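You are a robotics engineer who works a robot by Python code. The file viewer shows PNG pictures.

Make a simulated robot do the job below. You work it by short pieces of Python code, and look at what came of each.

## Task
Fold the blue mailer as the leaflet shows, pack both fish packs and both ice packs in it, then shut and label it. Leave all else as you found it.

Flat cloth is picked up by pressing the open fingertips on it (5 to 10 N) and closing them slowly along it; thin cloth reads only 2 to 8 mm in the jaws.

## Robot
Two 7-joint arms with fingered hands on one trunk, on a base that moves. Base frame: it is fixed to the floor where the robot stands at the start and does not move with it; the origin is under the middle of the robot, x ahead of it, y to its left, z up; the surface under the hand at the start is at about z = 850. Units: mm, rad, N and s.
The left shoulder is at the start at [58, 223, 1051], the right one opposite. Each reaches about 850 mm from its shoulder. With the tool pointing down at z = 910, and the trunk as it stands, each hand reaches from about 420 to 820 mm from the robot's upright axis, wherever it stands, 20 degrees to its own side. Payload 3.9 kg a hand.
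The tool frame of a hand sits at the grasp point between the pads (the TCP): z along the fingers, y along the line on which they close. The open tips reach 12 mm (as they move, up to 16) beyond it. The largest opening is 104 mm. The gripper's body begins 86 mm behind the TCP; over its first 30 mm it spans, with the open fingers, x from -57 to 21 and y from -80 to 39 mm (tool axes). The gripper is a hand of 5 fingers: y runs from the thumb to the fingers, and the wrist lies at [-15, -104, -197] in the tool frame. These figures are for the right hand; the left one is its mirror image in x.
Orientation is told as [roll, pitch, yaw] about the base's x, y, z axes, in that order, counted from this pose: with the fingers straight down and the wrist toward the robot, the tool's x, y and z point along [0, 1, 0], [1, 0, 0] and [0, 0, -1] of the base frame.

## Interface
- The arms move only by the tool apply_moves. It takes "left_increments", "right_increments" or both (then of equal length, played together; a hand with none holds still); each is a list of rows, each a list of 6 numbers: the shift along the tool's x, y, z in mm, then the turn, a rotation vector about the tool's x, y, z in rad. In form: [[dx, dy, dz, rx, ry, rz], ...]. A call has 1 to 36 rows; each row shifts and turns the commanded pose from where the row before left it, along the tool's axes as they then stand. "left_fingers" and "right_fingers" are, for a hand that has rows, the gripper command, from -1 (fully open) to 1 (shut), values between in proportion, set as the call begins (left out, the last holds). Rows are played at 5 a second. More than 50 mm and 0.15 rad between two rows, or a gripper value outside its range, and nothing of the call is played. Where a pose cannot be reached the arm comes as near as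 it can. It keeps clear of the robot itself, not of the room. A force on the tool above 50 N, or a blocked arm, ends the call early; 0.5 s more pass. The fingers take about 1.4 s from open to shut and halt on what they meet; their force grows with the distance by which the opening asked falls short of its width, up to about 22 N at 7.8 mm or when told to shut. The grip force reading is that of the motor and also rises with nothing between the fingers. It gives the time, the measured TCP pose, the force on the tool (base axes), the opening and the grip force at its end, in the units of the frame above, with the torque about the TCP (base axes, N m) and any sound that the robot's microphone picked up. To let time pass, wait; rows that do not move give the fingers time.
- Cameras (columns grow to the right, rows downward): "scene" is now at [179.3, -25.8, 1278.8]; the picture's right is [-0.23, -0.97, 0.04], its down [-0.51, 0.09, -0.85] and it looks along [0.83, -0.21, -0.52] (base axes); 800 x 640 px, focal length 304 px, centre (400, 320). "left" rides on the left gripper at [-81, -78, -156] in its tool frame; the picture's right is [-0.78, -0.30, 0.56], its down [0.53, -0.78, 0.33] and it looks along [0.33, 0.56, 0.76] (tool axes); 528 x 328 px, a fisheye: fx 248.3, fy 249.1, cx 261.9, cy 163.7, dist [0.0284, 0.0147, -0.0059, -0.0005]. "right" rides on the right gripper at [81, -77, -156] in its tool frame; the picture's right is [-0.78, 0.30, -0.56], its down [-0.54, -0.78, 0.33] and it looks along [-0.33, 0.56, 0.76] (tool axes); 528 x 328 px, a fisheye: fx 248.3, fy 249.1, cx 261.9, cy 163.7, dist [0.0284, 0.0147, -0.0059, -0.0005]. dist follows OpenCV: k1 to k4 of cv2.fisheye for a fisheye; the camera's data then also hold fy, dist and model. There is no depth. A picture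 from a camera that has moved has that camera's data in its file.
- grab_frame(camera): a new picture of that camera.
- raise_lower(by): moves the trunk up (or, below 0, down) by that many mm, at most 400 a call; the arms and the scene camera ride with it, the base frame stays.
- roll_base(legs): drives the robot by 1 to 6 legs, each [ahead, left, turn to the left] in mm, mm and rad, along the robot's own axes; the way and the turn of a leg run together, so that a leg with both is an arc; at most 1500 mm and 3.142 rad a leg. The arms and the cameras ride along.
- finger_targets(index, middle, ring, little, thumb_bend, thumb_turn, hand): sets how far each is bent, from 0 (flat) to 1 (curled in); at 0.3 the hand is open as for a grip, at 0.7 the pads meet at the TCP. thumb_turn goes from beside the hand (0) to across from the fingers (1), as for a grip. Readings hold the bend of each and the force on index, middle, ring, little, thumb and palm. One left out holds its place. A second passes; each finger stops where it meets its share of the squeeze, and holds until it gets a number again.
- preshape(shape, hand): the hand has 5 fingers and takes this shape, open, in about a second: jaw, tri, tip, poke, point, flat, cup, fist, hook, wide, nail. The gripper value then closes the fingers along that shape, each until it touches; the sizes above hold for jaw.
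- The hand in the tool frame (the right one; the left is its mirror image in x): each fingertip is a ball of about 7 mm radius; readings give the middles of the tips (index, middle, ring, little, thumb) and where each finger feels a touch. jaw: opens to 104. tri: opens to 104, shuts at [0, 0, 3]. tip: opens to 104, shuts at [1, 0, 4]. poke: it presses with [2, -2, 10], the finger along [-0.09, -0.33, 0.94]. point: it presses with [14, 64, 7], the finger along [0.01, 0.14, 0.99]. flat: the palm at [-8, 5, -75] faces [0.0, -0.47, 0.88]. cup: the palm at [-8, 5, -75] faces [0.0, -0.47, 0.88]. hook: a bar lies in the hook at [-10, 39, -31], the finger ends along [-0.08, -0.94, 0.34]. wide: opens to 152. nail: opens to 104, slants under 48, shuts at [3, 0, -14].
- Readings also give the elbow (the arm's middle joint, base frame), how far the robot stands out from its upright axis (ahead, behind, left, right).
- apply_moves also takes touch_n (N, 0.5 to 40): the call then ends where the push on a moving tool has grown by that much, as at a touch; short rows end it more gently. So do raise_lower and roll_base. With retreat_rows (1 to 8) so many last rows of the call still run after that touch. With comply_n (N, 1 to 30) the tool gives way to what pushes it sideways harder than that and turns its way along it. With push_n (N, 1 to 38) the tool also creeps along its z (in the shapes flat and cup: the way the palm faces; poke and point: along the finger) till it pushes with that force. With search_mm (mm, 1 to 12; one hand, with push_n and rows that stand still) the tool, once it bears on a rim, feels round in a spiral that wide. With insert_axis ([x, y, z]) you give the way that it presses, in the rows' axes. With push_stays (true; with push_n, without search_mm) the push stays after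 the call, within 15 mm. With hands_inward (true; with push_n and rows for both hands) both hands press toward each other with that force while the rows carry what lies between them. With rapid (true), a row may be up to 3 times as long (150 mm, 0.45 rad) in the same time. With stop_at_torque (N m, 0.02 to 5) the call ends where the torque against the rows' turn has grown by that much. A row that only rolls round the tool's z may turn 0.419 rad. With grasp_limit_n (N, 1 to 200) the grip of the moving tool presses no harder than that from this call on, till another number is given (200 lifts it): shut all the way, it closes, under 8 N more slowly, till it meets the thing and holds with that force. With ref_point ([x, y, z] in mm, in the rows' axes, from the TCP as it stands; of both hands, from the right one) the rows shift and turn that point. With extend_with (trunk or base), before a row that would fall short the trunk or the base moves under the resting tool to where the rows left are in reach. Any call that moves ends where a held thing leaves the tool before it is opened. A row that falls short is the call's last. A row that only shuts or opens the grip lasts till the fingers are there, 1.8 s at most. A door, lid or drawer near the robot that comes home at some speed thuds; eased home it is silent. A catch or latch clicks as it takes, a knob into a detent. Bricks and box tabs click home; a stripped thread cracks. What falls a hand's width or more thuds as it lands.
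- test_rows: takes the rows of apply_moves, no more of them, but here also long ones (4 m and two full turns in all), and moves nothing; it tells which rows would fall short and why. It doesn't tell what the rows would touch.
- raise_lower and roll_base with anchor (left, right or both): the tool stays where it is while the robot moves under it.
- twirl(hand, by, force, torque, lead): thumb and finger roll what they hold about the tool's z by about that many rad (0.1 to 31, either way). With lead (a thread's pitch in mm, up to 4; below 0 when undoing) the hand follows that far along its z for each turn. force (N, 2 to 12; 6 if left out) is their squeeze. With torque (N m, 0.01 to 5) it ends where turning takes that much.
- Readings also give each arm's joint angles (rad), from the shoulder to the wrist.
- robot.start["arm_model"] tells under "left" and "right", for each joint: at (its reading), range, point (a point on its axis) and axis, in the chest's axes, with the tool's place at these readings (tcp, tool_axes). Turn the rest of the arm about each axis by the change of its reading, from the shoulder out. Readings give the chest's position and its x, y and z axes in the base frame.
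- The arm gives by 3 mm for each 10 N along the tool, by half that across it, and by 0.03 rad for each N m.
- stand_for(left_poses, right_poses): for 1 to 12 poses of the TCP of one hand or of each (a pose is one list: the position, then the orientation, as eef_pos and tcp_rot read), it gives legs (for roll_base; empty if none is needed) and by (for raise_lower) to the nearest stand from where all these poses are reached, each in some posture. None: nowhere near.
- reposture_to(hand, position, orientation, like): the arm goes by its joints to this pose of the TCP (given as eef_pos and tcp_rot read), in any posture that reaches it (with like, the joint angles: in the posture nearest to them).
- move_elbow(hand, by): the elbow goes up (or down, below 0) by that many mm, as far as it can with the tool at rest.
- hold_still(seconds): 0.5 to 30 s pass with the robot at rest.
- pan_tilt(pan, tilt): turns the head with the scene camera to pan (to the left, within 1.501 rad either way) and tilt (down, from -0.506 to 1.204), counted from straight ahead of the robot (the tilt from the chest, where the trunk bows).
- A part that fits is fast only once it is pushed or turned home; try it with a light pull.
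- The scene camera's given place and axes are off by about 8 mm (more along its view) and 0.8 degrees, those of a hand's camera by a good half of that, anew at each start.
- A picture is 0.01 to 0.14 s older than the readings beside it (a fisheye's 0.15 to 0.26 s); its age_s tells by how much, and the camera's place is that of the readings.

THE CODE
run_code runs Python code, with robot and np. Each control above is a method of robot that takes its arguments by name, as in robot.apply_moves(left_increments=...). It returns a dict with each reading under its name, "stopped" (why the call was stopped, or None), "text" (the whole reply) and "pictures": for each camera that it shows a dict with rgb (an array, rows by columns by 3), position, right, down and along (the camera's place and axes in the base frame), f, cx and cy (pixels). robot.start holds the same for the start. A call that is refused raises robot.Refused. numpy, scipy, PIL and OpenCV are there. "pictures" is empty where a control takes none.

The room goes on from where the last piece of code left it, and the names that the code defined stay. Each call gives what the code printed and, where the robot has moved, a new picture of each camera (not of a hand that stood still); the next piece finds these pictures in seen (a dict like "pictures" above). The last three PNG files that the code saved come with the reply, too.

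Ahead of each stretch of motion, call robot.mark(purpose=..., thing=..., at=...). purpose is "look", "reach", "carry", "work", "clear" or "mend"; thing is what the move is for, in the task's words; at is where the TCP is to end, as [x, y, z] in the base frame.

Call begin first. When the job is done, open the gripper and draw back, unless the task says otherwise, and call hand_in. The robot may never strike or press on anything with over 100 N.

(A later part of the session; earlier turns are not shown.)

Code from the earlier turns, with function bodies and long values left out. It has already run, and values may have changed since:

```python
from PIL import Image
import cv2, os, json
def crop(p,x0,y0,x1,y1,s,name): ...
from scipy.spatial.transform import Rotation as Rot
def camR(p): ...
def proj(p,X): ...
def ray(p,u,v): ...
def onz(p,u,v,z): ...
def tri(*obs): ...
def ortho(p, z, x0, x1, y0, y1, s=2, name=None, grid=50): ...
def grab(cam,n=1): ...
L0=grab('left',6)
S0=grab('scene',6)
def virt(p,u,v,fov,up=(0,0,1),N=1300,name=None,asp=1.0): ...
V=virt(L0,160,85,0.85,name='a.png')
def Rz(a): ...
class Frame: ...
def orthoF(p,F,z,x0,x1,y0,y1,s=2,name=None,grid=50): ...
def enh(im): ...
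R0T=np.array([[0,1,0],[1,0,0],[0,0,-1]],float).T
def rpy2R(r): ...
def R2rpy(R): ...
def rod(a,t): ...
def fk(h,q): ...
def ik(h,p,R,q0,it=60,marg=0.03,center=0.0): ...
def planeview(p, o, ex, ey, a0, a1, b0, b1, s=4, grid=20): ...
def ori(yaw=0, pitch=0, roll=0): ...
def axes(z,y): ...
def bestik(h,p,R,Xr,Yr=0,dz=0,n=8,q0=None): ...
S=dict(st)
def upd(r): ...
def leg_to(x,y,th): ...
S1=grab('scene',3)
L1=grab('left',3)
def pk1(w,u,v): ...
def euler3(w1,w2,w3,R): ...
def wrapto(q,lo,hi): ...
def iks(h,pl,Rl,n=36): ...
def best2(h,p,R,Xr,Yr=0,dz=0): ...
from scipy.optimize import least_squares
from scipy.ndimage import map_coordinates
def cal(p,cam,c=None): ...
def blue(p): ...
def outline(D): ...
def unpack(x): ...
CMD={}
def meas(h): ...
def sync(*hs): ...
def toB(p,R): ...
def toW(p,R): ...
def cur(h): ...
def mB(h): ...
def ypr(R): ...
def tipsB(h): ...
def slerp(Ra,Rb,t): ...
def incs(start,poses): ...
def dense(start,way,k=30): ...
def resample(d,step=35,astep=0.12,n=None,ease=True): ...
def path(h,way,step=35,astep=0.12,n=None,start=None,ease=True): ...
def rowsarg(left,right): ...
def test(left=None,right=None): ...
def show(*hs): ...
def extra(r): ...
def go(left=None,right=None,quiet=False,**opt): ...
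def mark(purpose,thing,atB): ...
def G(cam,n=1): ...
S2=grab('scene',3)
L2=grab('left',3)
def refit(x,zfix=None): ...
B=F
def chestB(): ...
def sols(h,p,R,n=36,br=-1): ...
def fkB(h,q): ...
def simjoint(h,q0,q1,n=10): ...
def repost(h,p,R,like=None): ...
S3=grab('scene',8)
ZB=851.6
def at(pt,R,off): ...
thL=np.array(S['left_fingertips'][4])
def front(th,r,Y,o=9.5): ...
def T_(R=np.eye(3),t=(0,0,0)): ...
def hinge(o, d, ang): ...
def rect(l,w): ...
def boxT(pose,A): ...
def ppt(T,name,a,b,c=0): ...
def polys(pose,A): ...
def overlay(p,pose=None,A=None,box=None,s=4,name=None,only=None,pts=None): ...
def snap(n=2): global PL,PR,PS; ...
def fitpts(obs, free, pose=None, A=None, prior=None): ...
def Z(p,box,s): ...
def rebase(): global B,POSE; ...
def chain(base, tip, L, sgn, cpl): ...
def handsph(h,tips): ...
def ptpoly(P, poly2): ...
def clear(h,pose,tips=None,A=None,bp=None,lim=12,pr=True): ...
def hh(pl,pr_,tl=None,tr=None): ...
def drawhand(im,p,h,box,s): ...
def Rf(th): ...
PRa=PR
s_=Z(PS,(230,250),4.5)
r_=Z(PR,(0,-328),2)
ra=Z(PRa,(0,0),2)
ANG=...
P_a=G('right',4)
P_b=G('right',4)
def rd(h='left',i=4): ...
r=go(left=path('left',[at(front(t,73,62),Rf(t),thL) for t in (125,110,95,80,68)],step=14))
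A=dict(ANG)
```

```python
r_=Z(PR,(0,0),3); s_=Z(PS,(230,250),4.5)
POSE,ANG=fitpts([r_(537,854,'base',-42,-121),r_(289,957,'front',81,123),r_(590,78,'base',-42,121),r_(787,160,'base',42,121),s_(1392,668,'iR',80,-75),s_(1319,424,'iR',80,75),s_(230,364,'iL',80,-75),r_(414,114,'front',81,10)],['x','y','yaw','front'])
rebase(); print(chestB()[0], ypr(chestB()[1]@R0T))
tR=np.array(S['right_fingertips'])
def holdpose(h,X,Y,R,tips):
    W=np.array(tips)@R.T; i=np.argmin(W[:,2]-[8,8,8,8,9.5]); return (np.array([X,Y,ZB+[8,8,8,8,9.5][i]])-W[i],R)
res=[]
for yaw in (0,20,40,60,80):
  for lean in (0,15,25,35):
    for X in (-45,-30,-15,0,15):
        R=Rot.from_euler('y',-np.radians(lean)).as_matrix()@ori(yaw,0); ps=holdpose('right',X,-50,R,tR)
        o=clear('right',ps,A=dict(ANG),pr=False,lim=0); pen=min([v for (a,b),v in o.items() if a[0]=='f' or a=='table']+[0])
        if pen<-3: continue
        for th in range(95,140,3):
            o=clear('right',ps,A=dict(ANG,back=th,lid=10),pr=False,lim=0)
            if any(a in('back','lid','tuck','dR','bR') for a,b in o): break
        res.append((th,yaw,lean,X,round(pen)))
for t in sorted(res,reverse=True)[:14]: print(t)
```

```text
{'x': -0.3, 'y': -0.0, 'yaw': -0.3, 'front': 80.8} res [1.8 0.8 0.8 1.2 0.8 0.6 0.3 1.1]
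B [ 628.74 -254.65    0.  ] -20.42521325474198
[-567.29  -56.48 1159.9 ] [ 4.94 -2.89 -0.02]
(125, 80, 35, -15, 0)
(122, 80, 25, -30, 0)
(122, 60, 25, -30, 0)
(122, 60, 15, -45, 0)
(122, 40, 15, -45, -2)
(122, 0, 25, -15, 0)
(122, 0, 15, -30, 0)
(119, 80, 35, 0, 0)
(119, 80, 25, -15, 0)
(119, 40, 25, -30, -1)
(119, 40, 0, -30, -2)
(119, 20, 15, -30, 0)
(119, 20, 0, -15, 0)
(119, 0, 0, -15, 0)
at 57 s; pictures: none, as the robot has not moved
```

```python
cS0,cS1,cS2,cS3=[cal(p,'scene') for p in (S0,S1,S2,S3)]; cL0,cL1,cL2=[cal(p,'left') for p in (L0,L1,L2)]
uvL=proj(L0,np.array(V['position'])+1000*ray(V,390,273))
TLf,e=tri((cS3,61,203),(cL0,*uvL)); print('leaflet TL',B.l(TLf),e)
BL=onz(cS3,83,332,852); BR=onz(cS3,247,340,852); TRf=TLf+BR-BL; print(B.l(BL),B.l(BR),B.l(TRf),proj(cS3,TRf))
LEAF=np.array([BL,BR,TRf,TLf])
a=crop(cS0,135,315,275,410,6,'a.png'); b=crop(cS3,85,315,225,410,6,'a.png'); c=crop(cL2,130,270,230,328,8,'a.png')
W=Image.new('RGB',(1680,1040)); W.paste(a,(0,0)); W.paste(b,(840,0)); W.paste(c,(0,570)); W.save('a.png')
def sols_at(h,p,R,cp,br=-1,n=36):
    C=Rot.from_euler('y',np.radians(2.9)).as_matrix(); sg=1 if h=='left' else -1; cp=np.array(cp,float)
    o=[(mg,q,C@el+cp) for mg,q,el in iks(h,C.T@(np.array(p,float)-cp),C.T@R,n) if (C@el+cp)[2]>960 and sg*el[1]>200 and (br==0 or q[5]*br>0)]
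    return sorted(o,key=lambda t:-t[0])
ixL=np.array(S['left_fingertips'][0])
def lidpt(th,r,Y,dl=0,o=8.5):
    t=np.radians(th); u=np.radians(th+dl); return (80+82*np.cos(t)+(r-82)*np.cos(u)+o*np.sin(u),Y,851+82*np.sin(t)+(r-82)*np.sin(u)-o*np.cos(u))
cp=(-413,-10,1160)
for th,yaw,pi in [(0,0,-12),(30,0,-8),(60,-5,-3),(90,-20,0),(110,-40,5),(125,-55,10),(135,-65,12)]:
    ps=at(lidpt(th,208 if th else 236,150,10 if th else 0,8.5 if th else -7),ori(yaw,pi),ixL); o=sols_at('left',*ps,cp)
    print(th,ps[0].round(),[(round(b[0],2),b[1],b[2].round()) for b in o[:1]]); clear('left',ps,A=dict(ANG,back=th,lid=10 if th else 0))
R=Rot.from_euler('y',-np.radians(20)).as_matrix()@ori(62,0); psH=holdpose('right',-38,-35,R,tR); print(psH[0],[(round(b[0],2),b[1],b[2].round()) for b in sols_at('right',*psH,cp)[:1]]); clear('right',psH,A=dict(ANG,back=118,lid=10));
```

```text
leaflet TL [ 190.75  789.93 1113.35] [0.2416986969535557, 0.19191364521961862]
[ 33.06 786.06 852.  ] [ 38.88 364.91 852.  ] [ 196.57  368.78 1113.35] [238.01 206.99]
0 [284. 151. 850.] [(np.float64(0.65), array([ 1.44,  0.25, -1.48,  0.69,  1.22, -1.07,  0.5 ]), array([ -57.,  276., 1101.]))]
   left table/index2:-1, table/index3:-1, dL/index3:7, dL/thumb3:10
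30 [221. 151. 957.] [(np.float64(0.81), array([ 1.74,  0.53, -1.75,  1.32,  1.32, -1.14,  0.88]), array([ -84.,  363., 1190.]))]
   left dL/middle1:-6, dL/middle2:-6, dL/index3:0, dL/ring1:2, dL/ring2:2, dL/index2:10, dL/index1:12
60 [ 142.  153. 1025.] [(np.float64(0.75), array([ 1.94,  0.74, -1.79,  1.77,  1.31, -1.19,  1.02]), array([-131.,  420., 1235.]))]
   left dL/middle1:-7, dL/middle2:-7, dL/index3:0, dL/ring1:2, dL/ring2:2, dL/middle3:12
90 [  39.  161. 1044.] [(np.float64(0.35), array([ 1.34,  0.9 , -0.93,  2.17,  1.18, -1.57,  0.77]), array([-163.,  461., 1110.]))]
   left dL/middle2:-2, dL/index3:-0, dL/middle1:1, dL/middle3:7, dL/ring1:9, dL/ring2:9
110 [ -25.  169. 1025.] [(np.float64(0.14), array([ 0.72,  0.66, -0.17,  2.37,  1.17, -1.84,  0.27]), array([-196.,  412.,  966.]))]
   left dL/index3:-0, dL/middle2:4, dL/middle3:6, dL/middle1:7, dL/index2:12
125 [-65. 173. 994.] [(np.float64(0.08), array([ 0.42,  0.88, -0.04,  2.44,  1.4 , -1.49, -0.01]), array([-280.,  466.,  970.]))]
   left dL/index3:-0, dL/middle2:6, dL/middle3:6, dL/index2:9, dL/middle1:11
135 [-87. 174. 968.] [(np.float64(0.09), array([ 0.23,  0.9 ,  0.05,  2.42,  1.52, -1.39, -0.27]), array([-319.,  472.,  963.]))]
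   left dL/index3:-0, dL/index2:8, dL/middle2:8, dL/middle3:8
[-31.71 -22.39 865.41] [(np.float64(0.2), array([ 1.85,  0.45, -2.31,  2.31,  0.17, -0.85,  1.41]), array([ -79., -362., 1216.]))]
   right base/thumb3:-0, front/thenar:1, table/thumb3:2, base/index3:3, table/index3:5, lid/palm:5, lid/little1:6, base/middle3:8, base/thumb2:9
at 57 s; pictures: a.png
```

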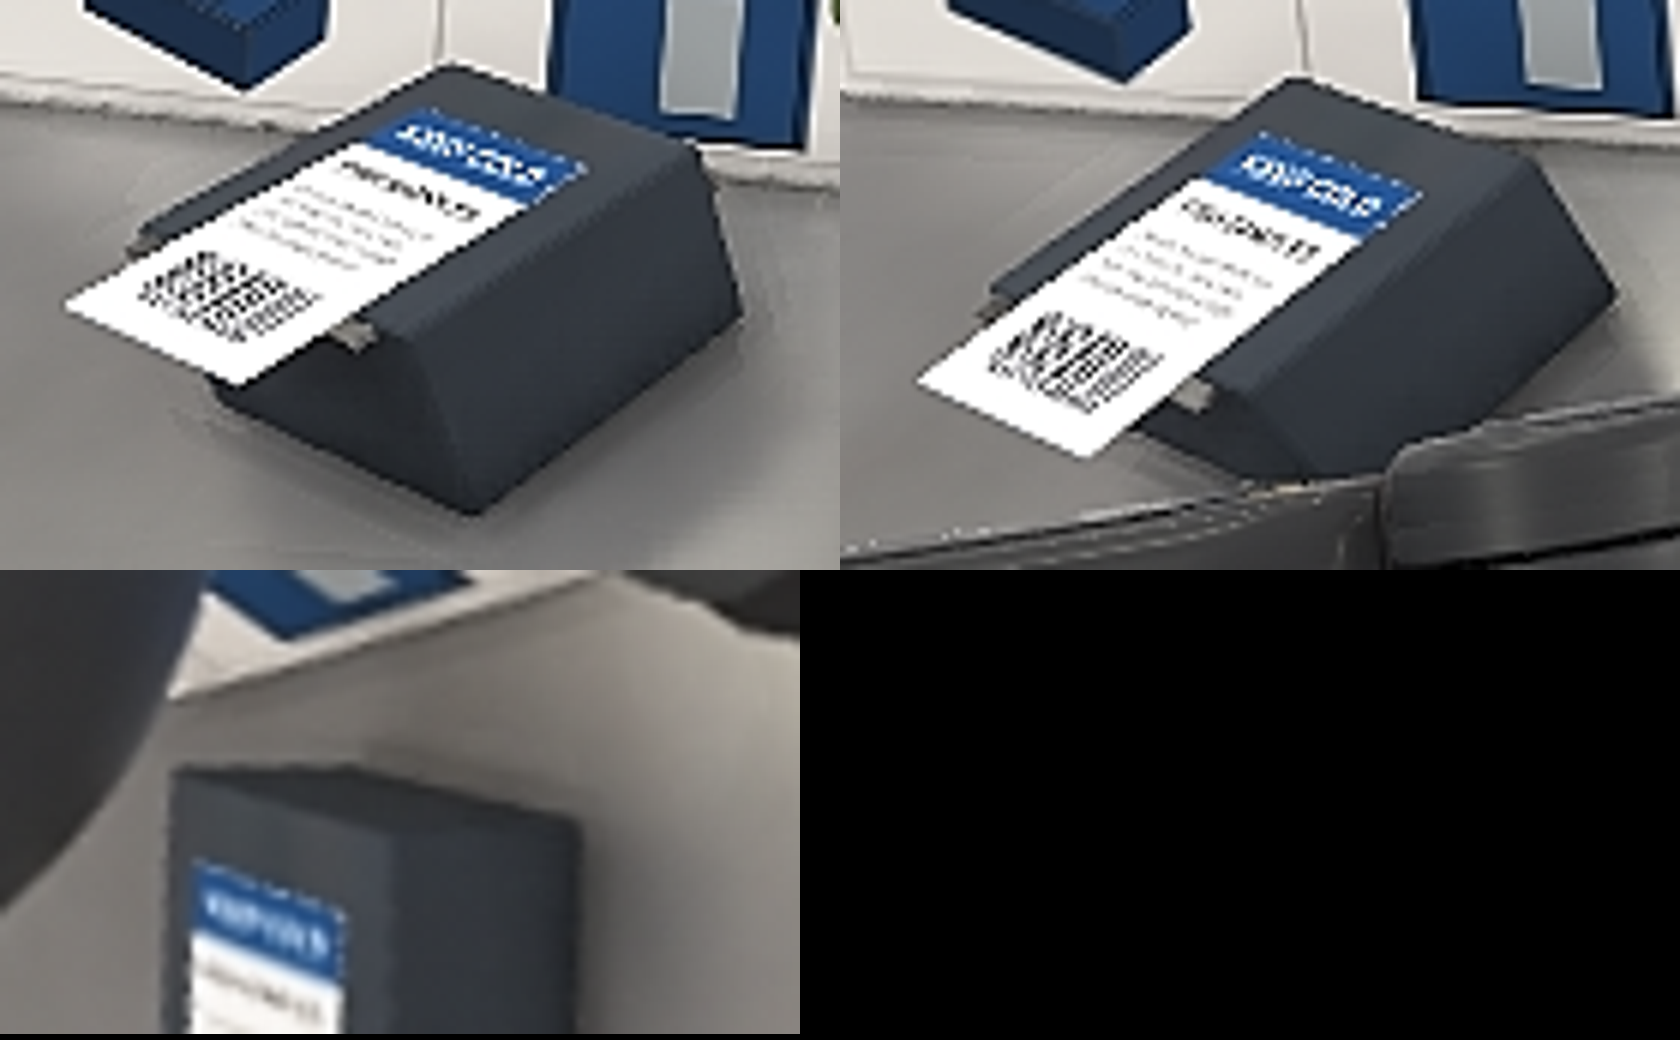

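```python
DISP_pts=[tri((cS0,135+u0/6,315+v0/6),(cS3,85+(u1-840)/6,315+v1/6)) for (u0,v0,u1,v1) in [(62,303,914,380),(238,386,1087,461),(450,62,1297,74),(700,150,1535,160),(743,315,1618,297),(424,108,1258,132),(587,165,1422,193)]]
for X,e in DISP_pts: print(B.l(X).round(),np.round(e,1))
xr,yr,hd=S['robot x, y, heading']; print('robot',B.l([xr,yr,0]),np.degrees(hd-B.yaw))
p,R=cur('right'); pm,Rm=mB('right'); sync('right')
hov=(psH[0]+[0,0,10],psH[1])
rp=path('right',[(pm+[0,0,16],Rm),(hov[0]+[10,-10,6],slerp(Rm,hov[1],.8)),hov],step=14,astep=0.07)
lp=path('left',[((-100,60,975),ori(-30,10)),((-70,115,1005),ori(-12,0)),((-20,150,1000),ori(5,-5))],step=30)
for a,b in zip(lp,rp+[rp[-1]]*9): 
    o=clear('left',a,pr=False,lim=3); 
    if o: print(o)
print(len(lp),len(rp),min(hh(a,b) for a,b in zip(lp,rp+[rp[-1]]*9)))
test(left=lp,right=rp);
```

```text
[-147.  535.  926.] [0.1 0.1]
[-169.  462.  925.] [0.1 0.1]
[ -0. 519. 919.] [0.2 0.2]
[-37. 404. 920.] [0.2 0.2]
[-41. 402. 852.] [0.1 0.1]
[-39. 500. 928.] [0.5 0.5]
[-61. 427. 928.] [0.1 0.1]
robot [-551.81  -58.5     0.  ] 4.840761227183587
9 8 (80, 'index1', 'palm')
every row is in reach
left fingertips at the last pose, as now bent (base frame): [[691.0, -116.0, 1012.0], [665.0, -98.0, 1048.0], [667.0, -82.0, 1056.0], [669.0, -70.0, 1062.0], [634.0, -100.0, 1018.0]]
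right fingertips at the last pose, as now bent (base frame): [[596.0, -252.0, 862.0], [608.0, -263.0, 866.0], [618.0, -273.0, 875.0], [626.0, -282.0, 892.0], [579.0, -276.0, 860.0]]
at 57 s; pictures: scene
```

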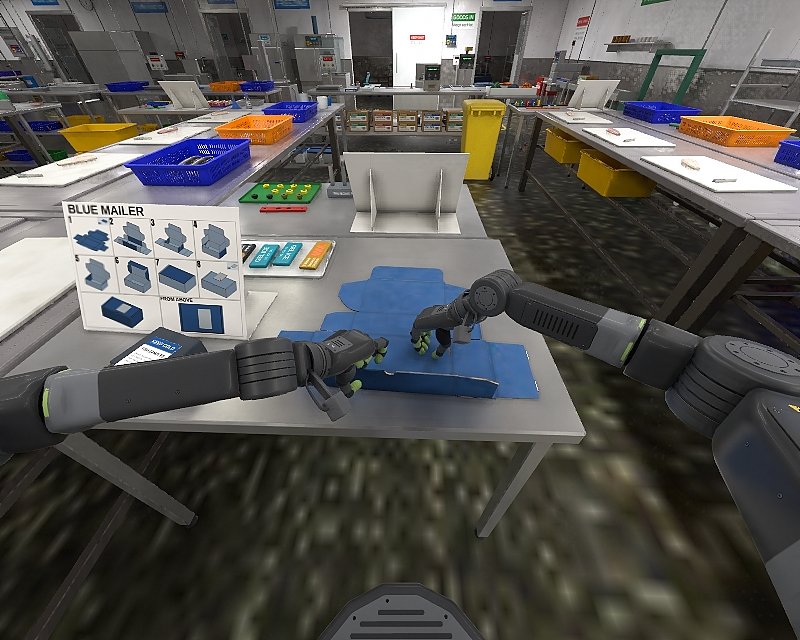

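```python
import re
def testtips(r,h):
    m=re.search(h+r' fingertips at the last pose.*?: (\[\[.*?\]\])',r['text']); return np.array(json.loads(m.group(1)))
def sync(*hs):
    for h in hs or ('left','right'):
        p,R=meas(h); r=robot.test_rows(**{h+'_increments':[[0]*6]})
        d=(testtips(r,h)-(np.array(S[h+'_fingertips'])@R.T+p)).mean(0); CMD[h]=(p+d,R)
sync('right'); show('right')
rp=path('right',[(pm+[0,0,16],Rm),(hov[0]+[10,-10,8],slerp(Rm,hov[1],.8)),(hov[0]+[0,0,3],hov[1])],step=14,astep=0.07)
mark('reach','lid of the blue mailer',(-20,150,1000))
r=go(left=lp,right=rp)
print(tipsB('right')[[0,4]])
tgt=B.w([-398,-10,0]); lg=leg_to(tgt[0],tgt[1],B.yaw); print(lg)
mark('reach','lid of the blue mailer',(140,150,1000))
r=upd(robot.roll_base(legs=[lg],anchor='right')); print(r['stopped']); extra(r); sync(); show()
r=upd(robot.pan_tilt(pan=0.0,tilt=0.92)); xr,yr,hd=S['robot x, y, heading']; print('robot',B.l([xr,yr,0]),np.degrees(hd-B.yaw),chestB()[0])
```

```text
right pos [ 21.1 -70.7 863.5] ypr [64.8  0.6 -0.3] err [ 1.8  2.2 10.6] 0.0 F [ 0.5 -1.4 18.7] w 20.5 ff [5.6, 1.5, 0.0, 0.0, 11.9, 0.0] q [ 1.38  0.53 -1.48  1.35  1.55 -0.85 -0.3 ]
t 57.7 stopped: stopped in row 4 (right hand): the held thing left the tool; the commanded pose is now the measured one
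  > left joints allow a turn about the tool's z of: [3.665, -2.094]
  > right joints allow a turn about the tool's z of: [2.967, -1.222]
  > stopped in row 4 (right hand): the held thing left the tool; the commanded pose is now the measured one
left pos [-93.9  59.4 962.9] ypr [-30.4  11.2  -0.1] err [3.7 0.3 0.6] 0.0 F [ 0.9  0.9 -0.4] w 44.0 ff [0.0, 0.0, 0.1, 0.0, 0.0, 0.0] q [ 1.53  0.84 -1.54  2.14  0.89 -0.95  0.88]
right pos [ 19.  -69.1 874. ] ypr [64.9  0.2 -0.1] err [ 0.3  0.6 -0.3] 0.0 F [-0.4  1.3 -0.6] w 20.4 ff [0.0, 0.0, 0.0, 0.0, 0.1, 0.0] q [ 1.39  0.53 -1.48  1.38  1.54 -0.87 -0.27]
[[ 20.62 -50.73 869.86]
 [ 11.38 -85.5  870.43]]
[155.86451421847227, 42.00661655087976, -0.08448722171723483]
None
left pos [ 71.1  69.8 961.5] ypr [-35.4  11.2  -0.2] err [ 1.6  0.6 -1. ] 0.0 F [-0.4 -0.  -0.4] w 44.0 ff [0.0, 0.0, 0.1, 0.0, 0.0, 0.0] q [ 1.53  0.85 -1.54  2.14  0.89 -0.95  0.88]
right pos [ 22.6 -69.5 872.6] ypr [64.6  0.2 -0.6] err [-0.7 -0.4 -1.2] 0.0 F [-0.7  0.1  0.3] w 20.4 ff [0.0, 0.0, 0.0, 0.1, 0.1, 0.0] q [ 1.35  0.79 -1.53  2.01  1.24 -0.87  0.13]
robot [-396.59   -4.54    0.  ] 0.19980308662392127 [-408.88   -5.91 1161.  ]
at 63 s; pictures: scene, right, left
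```

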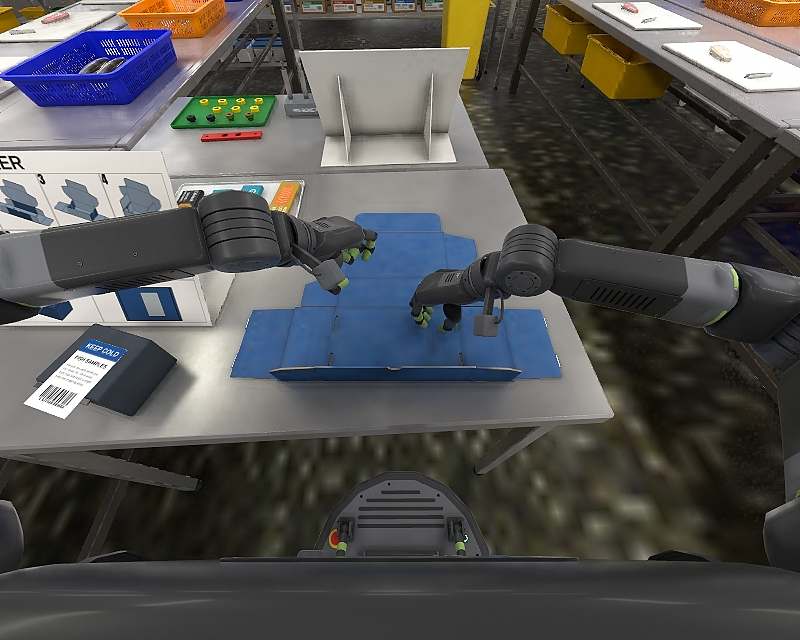

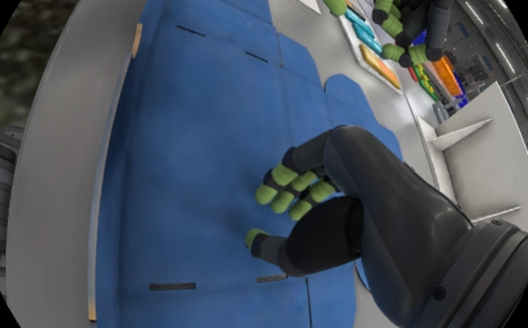

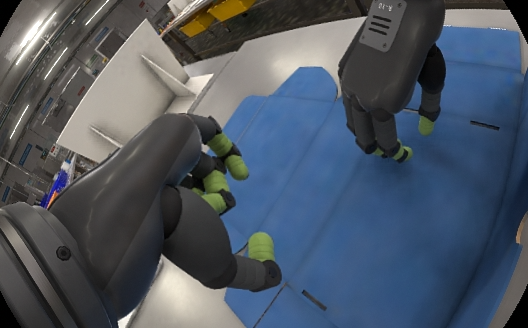

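```python
def bluen(p):
    f=cv2.GaussianBlur(p['rgb'].astype(np.float32),(0,0),.5); return f[...,2]-f[...,0]
def autofit(pics,free,panels=None,pose=None,A=None,w=5,its=3,pr=True):
    pose=np.array(POSE if pose is None else pose,float); A=dict(ANG if A is None else A); pn=['x','y','z','yaw','pitch','roll']
    def setv(v):
        p=pose.copy(); a=dict(A)
        for k,t in zip(free,v):
            if k in pn: p[pn.index(k)]=t
            else: a[k]=t
        return p,a
    v0=np.array([pose[pn.index(k)] if k in pn else A[k] for k in free],float); v=v0.copy()
    _,poly=boxT(pose,A); smp=[]
    for k,Vv in poly.items():
        if panels is not None and k not in panels: continue
        Vv=np.array(Vv,float); c=Vv.mean(0)
        for a,b in zip(Vv,np.roll(Vv,-1,0)):
            L=np.linalg.norm(b-a)
            if L<18: continue
            t=(b-a)/L; n=np.array([t[1],-t[0]]); n*=np.sign(n@(a-c))
            for u in np.linspace(7,L-7,max(2,int(L/12))): smp.append((k,a+t*u,t,n))
    names=[s[0] for s in smp]; Pm=np.array([np.r_[s[1],0,1] for s in smp]); Tm=np.array([np.r_[s[2],0,0] for s in smp]); Nm=np.array([np.r_[s[3],0,0] for s in smp])
    def W3(v,M):
        T,_=boxT(*setv(v)); TT=np.array([T[k] for k in names]); return B.w(np.einsum('nij,nj->ni',TT,M)[:,:3])
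    bls=[bluen(p) for p in pics]
    for it in range(its):
        obs=[]; Xa,Xb,Xc=W3(v,Pm),W3(v,Pm+Tm),W3(v,Pm+Nm); ww=w if it==0 else 4
        for vi,p in enumerate(pics):
            bl=bls[vi]; Hh,Ww=bl.shape; a,b,c=proj(p,Xa),proj(p,Xb),proj(p,Xc); gray=p['rgb'].mean(2)
            for i in range(len(smp)):
                if not(10<a[i,0]<Ww-10 and 10<a[i,1]<Hh-10): continue
                t=b[i]-a[i]; t/=np.linalg.norm(t)+1e-9; n=np.array([-t[1],t[0]]); n*=np.sign(n@(c[i]-a[i]))
                ss=np.linspace(-ww,ww,4*ww+1); pts=a[i]+ss[:,None]*n; val=map_coordinates(bl,[pts[:,1]-.5,pts[:,0]-.5],order=1); hi=val[:2].mean(); lo=val[-2:].mean()
                if hi<35 or lo>22 or hi-lo<30 or gray[int(pts[-1,1]),int(pts[-1,0])]<95: continue
                k=np.where(val<(hi+lo)/2)[0][0]
                if k==0: continue
                s=np.interp((hi+lo)/2,[val[k],val[k-1]],[ss[k],ss[k-1]]); obs.append((vi,i,*(a[i]+s*n),*n))
        obs=np.array(obs)
        def res(v):
            X=W3(v,Pm); out=[]
            for vi,p in enumerate(pics):
                o=obs[obs[:,0]==vi]; out.append(((proj(p,X[o[:,1].astype(int)])-o[:,2:4])*o[:,4:6]).sum(1))
            return np.concatenate(out+[(v-v0)*.02])
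        s=least_squares(res,v,loss='cauchy',f_scale=.8); v=s.x
    if pr: print('autofit',len(obs),'med',np.median(np.abs(s.fun)).round(2),{k:round(float(t),1) for k,t in zip(free,v)})
    return setv(v)
snap()
for p in (PS,PL,PR): autofit([p],['x','y','yaw'],panels=[k for k in boxT(POSE,ANG)[0] if k[0]!='f'])
overlay(PS,box=(200,190,600,410),s=4,name='a.png'); overlay(PL,s=3,name='b.png'); overlay(PR,s=3,name='c.png');
```

```text
autofit 97 med 0.34 {'x': 1.0, 'y': 1.0, 'yaw': -0.2}
autofit 44 med 0.34 {'x': 2.0, 'y': -2.4, 'yaw': 0.0}
autofit 51 med 0.27 {'x': 0.0, 'y': 0.3, 'yaw': -0.2}
at 63 s; pictures: a.png, b.png, c.png
```

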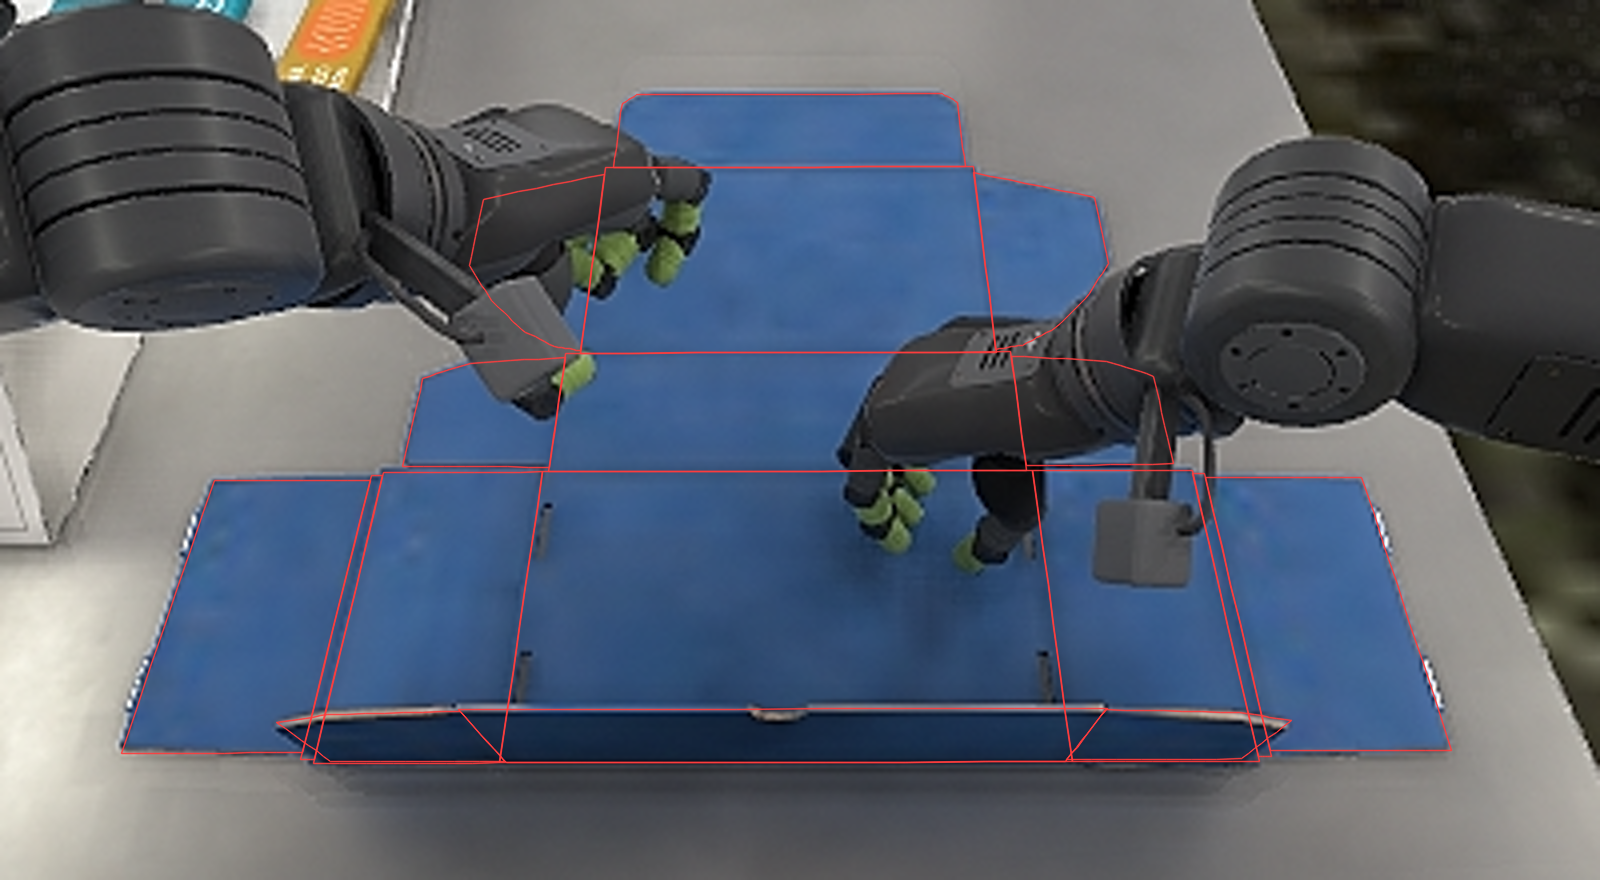

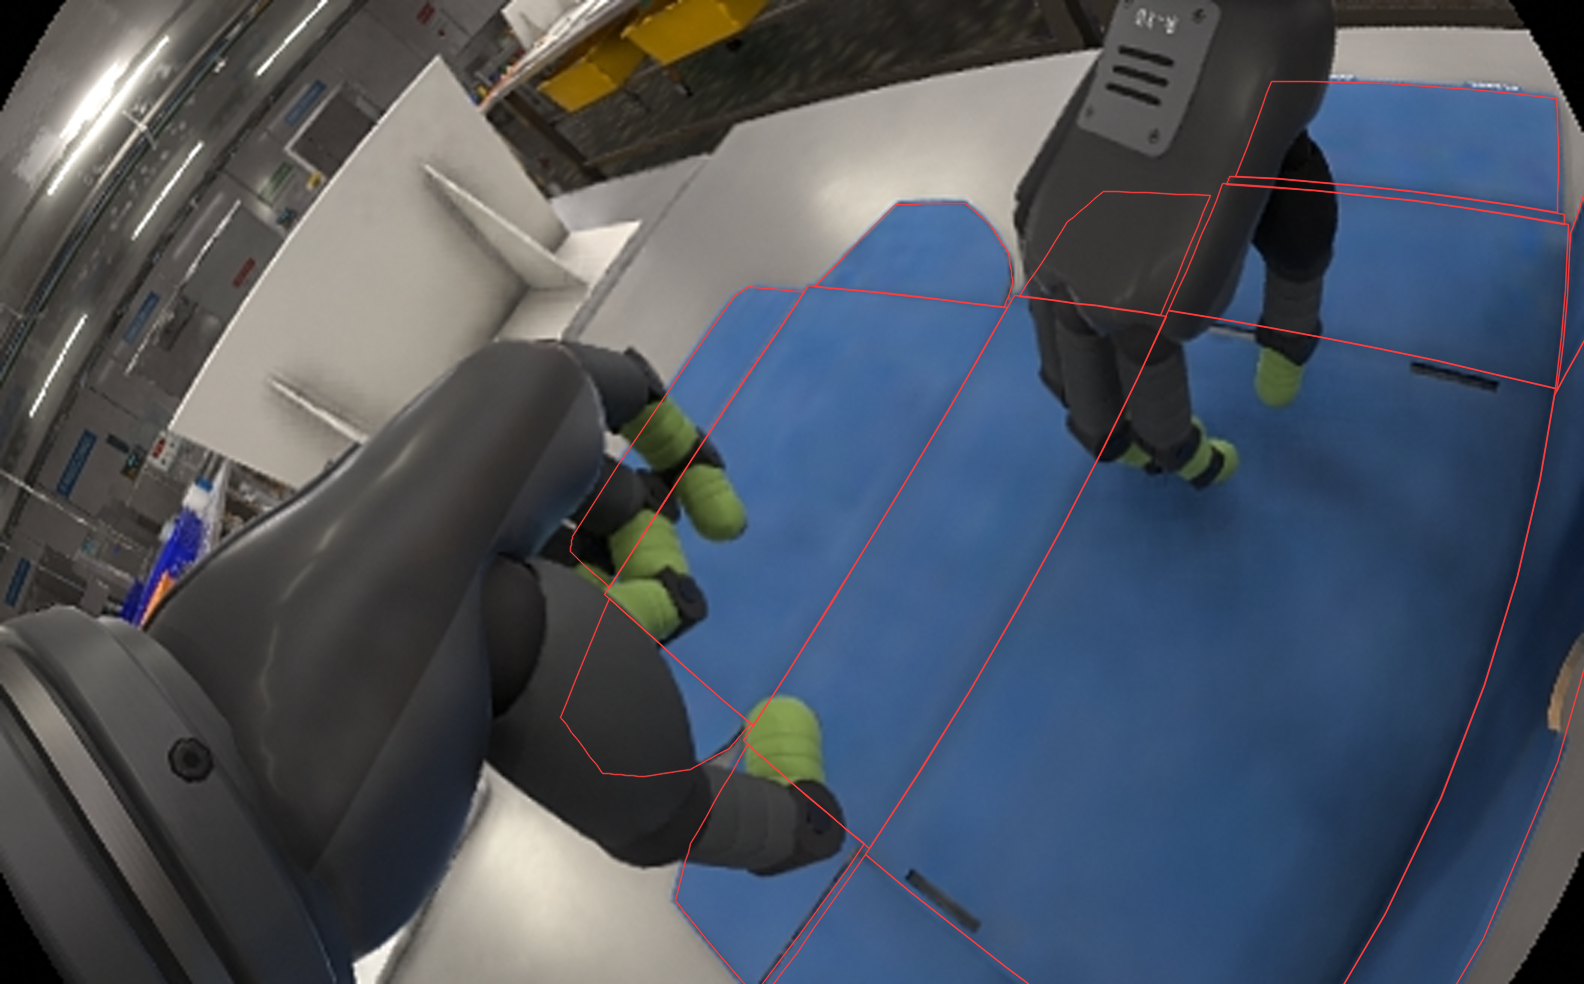

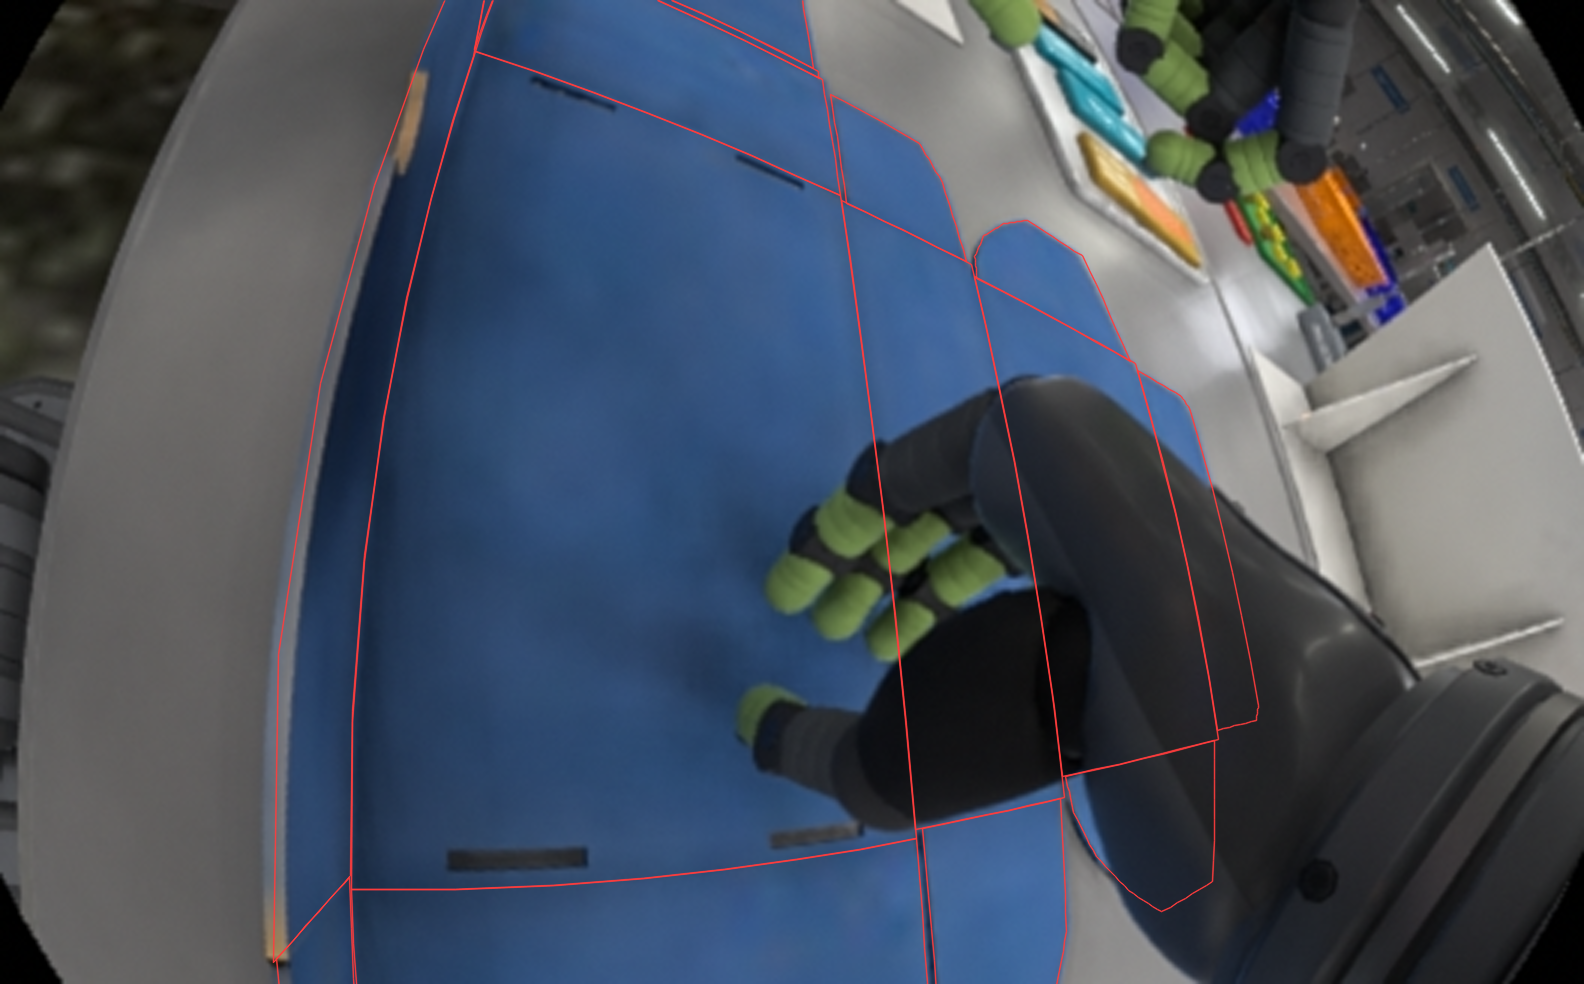

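```python
POSE[:2]=[1,0]; POSE[3]=-.15; rebase()
class Stop(Exception): pass
def gos(*a,**k):
    r=go(*a,**k)
    if r['stopped']: raise Stop(r['stopped'])
    return r
RH=Rot.from_euler('y',-np.radians(20)).as_matrix()@ori(64,-4); psH=holdpose('right',-38,-35,RH,tR); clear('right',psH,A=dict(ANG,back=118,lid=10))
RS=ori(5,-11,4)
rp=path('right',[(psH[0]+[8,-8,10],slerp(cur('right')[1],RH,.8)),(psH[0]+[0,0,2],RH)],step=14,astep=0.07)
lp=path('left',[((200,135,925),ori(-10,-4,2)),at((317,157,880),RS,ixL),at((318,157,866),RS,ixL)],step=30)
t=test(left=lp,right=rp)
assert 'every row is in reach' in t['text']
mark('reach','left side flap of the lid',lp[-1][0])
gos(left=lp,right=rp)
mark('work','base of the blue mailer',psH[0])
gos(right=path('right',[(psH[0]+[0,0,-10],RH)],step=4))
print(tipsB('left')[[0,4]])
snap(); overlay(PL,s=3,name='a.png',pts=tipsB('left')[[0,4]]);
```

```text
B [ 629.67 -255.      0.  ] -20.575213254741982
   right base/thumb3:-2, base/index3:0, table/thumb3:1, table/index3:2, tuck/wrist:3, front/thenar:4, lid/palm:5, lid/little1:5, base/middle3:6
every row is in reach
left fingertips at the last pose, as now bent (base frame): [[982.0, -219.0, 867.0], [959.0, -205.0, 906.0], [962.0, -190.0, 915.0], [965.0, -179.0, 922.0], [927.0, -204.0, 879.0]]
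right fingertips at the last pose, as now bent (base frame): [[602.0, -249.0, 862.0], [613.0, -260.0, 867.0], [622.0, -271.0, 876.0], [631.0, -279.0, 892.0], [580.0, -277.0, 862.0]]
t 66.0 stopped: None
  > right_touch: [-, -, -, -, [3.6, -21.9, 12.0]]
  > left joints allow a turn about the tool's z of: [0.698, -0.524]
  > right joints allow a turn about the tool's z of: [1.745, -4.014]
left pos [287.3 155.3 857.9] ypr [  5.1 -10.9   4.1] err [ 1.5 -0.7  0. ] 0.2 F [ 0.5 -0.  -0.6] w 44.0 ff [0.1, 0.0, 0.0, 0.1, 0.0, 0.1] q [ 1.48  0.25 -1.56  0.75  1.16 -1.11  0.66]
right pos [-32.3 -21.8 866.5] ypr [ 64.3   4.6 -17.8] err [-0.5  0.2  0.2] 0.3 F [-0.1  0.3  3. ] w 21.3 ff [0.0, 0.0, 0.1, 0.0, 2.4, 0.0] q [ 1.22  0.65 -1.59  2.31  0.51 -1.13  0.59]
t 67.7 stopped: None
  > right_touch: [[9.9, 17.9, 12.5], -, -, -, [0.9, -22.1, 11.6]]
  > right joints allow a turn about the tool's z of: [1.745, -4.189]
right pos [-33.4 -22.  866.6] ypr [ 64.5   4.8 -18.4] err [-1.6  0.  12.3] 0.6 F [-2.6 -3.6 26.9] w 22.7 ff [0.4, 0.0, 0.0, 0.0, 26.3, 0.0] q [ 1.21  0.65 -1.59  2.31  0.49 -1.14  0.59]
[[317.76 157.61 869.18]
 [259.38 152.24 880.98]]
at 68 s; pictures: scene, right, left, a.png
```

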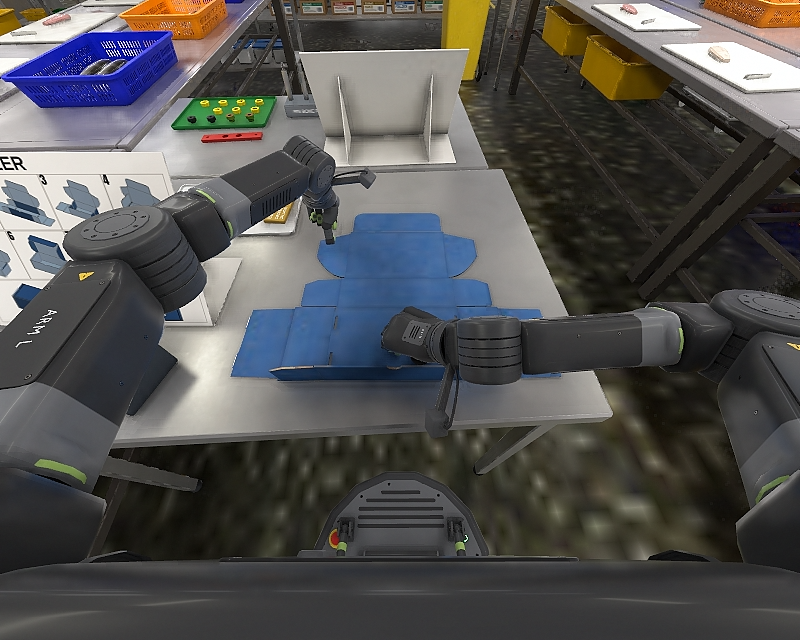

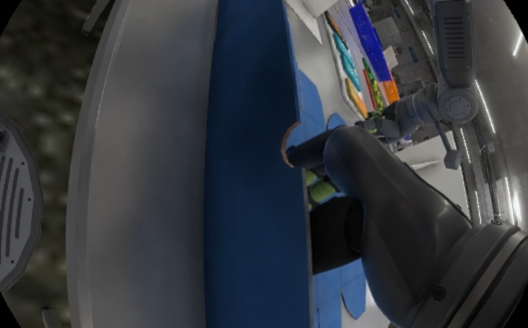

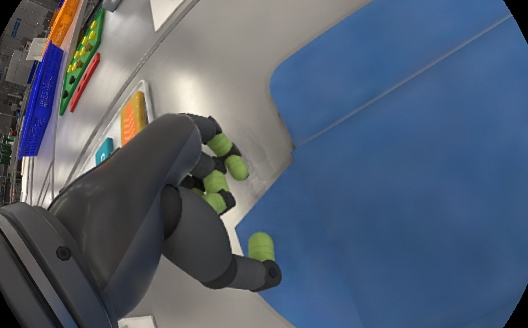

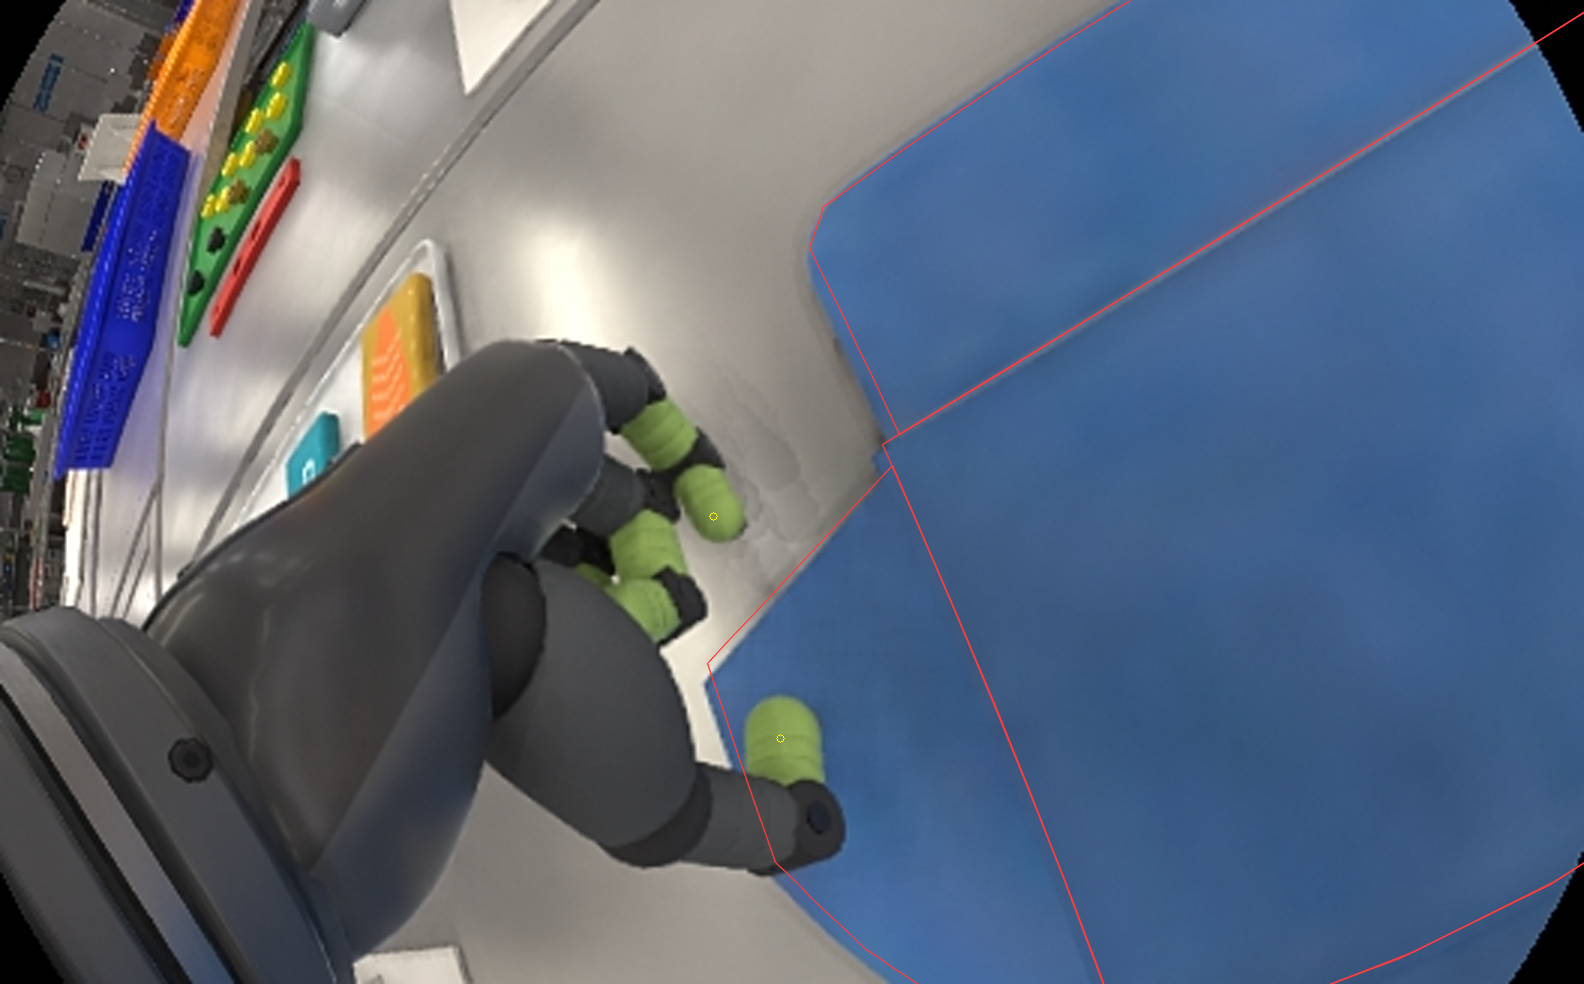

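```python
mark('work','left side flap of the lid',at((299,155,858),RS,ixL)[0])
p,R=cur('left'); pr_,Rr=cur('right')
gos(left=path('left',[(p+[-3,-0.5,-8],R)],n=3),right=[(pr_+[0,0,2],Rr)]*3)
r=go(left=[cur('left')]*2,push_n=3); sync('left'); print(tipsB('left')[[0,4]])
p,R=cur('left')
r=go(left=path('left',[(p+[-16,-2,0],R)],n=8,ease=False),push_n=3); print(tipsB('left')[[0,4]]); show('right')
PL=G('left',2); overlay(PL,box=(170,100,370,300),s=6,name='a.png',pts=tipsB('left')[[0,4]]);
```

```text
t 69.5 stopped: None
  > right_touch: [-, -, -, -, [3.7, -22.7, 12.0]]
  > left joints allow a turn about the tool's z of: [0.698, -0.698]
  > right joints allow a turn about the tool's z of: [1.745, -4.189]
left pos [284.5 155.3 851.7] ypr [  5.1 -10.7   4.1] err [ 1.7 -0.2  1.8] 0.3 F [ 0.2 -0.  -0.2] w 44.0 ff [0.1, 0.1, 0.0, 0.0, 0.0, 0.0] q [ 1.46  0.26 -1.56  0.76  1.15 -1.1   0.67]
right pos [-31.2 -21.6 866.7] ypr [ 64.5   4.6 -18.4] err [ 0.6  0.4 10.4] 0.6 F [-2.8 -4.  25.3] w 20.8 ff [0.1, 0.1, 0.0, 0.0, 24.9, 0.0] q [ 1.22  0.65 -1.59  2.31  0.5  -1.14  0.58]
t 70.2 stopped: None
  > left_mean force: [0.0, -0.22, 0.63]
  > left_touch: [[-3.9, 34.3, -7.7], -, -, -, -]
  > right_mean force: [-2.78, -4.22, 25.33]
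  > right_touch: [-, -, -, -, [3.3, -22.4, 11.6]]
  > left joints allow a turn about the tool's z of: [0.698, -0.698]
left pos [283.5 155.2 849.2] ypr [  5.1 -10.7   4.1] err [ 1.3 -0.6  1.5] 0.0 F [ 0.7 -0.3 -0.1] w 44.0 ff [0.4, 0.1, 0.0, 0.0, 0.1, 0.1] q [ 1.46  0.26 -1.56  0.76  1.14 -1.1   0.67]
[[315.59 156.26 857.48]
 [257.21 150.9  869.28]]
t 72.4 stopped: None
  > left_touch: [[-3.9, 26.8, -7.3], -, -, -, -]
  > right_touch: [-, -, -, -, [3.9, -21.0, 10.7]]
  > left joints allow a turn about the tool's z of: [0.873, -0.873]
left pos [268.2 154.4 849.5] ypr [  5.1 -10.5   4. ] err [1.9 0.5 2.5] 0.0 F [ 2.9 -0.5  2.1] w 45.0 ff [4.4, 0.1, 0.0, 0.0, 0.1, 0.0] q [ 1.46  0.32 -1.57  0.91  1.11 -1.12  0.76]
[[299.94 154.5  858.3 ]
 [241.86 150.1  869.5 ]]
right pos [-32.  -22.4 866.9] ypr [ 64.5   4.6 -18.4] err [-0.2 -0.3 10.6] 0.6 F [-2.  -4.5 24.1] w 22.2 ff [0.0, 0.0, 0.0, 0.0, 24.6, 0.1] q [ 1.22  0.65 -1.59  2.31  0.5  -1.13  0.58]
at 72 s; pictures: scene, left, a.png
```

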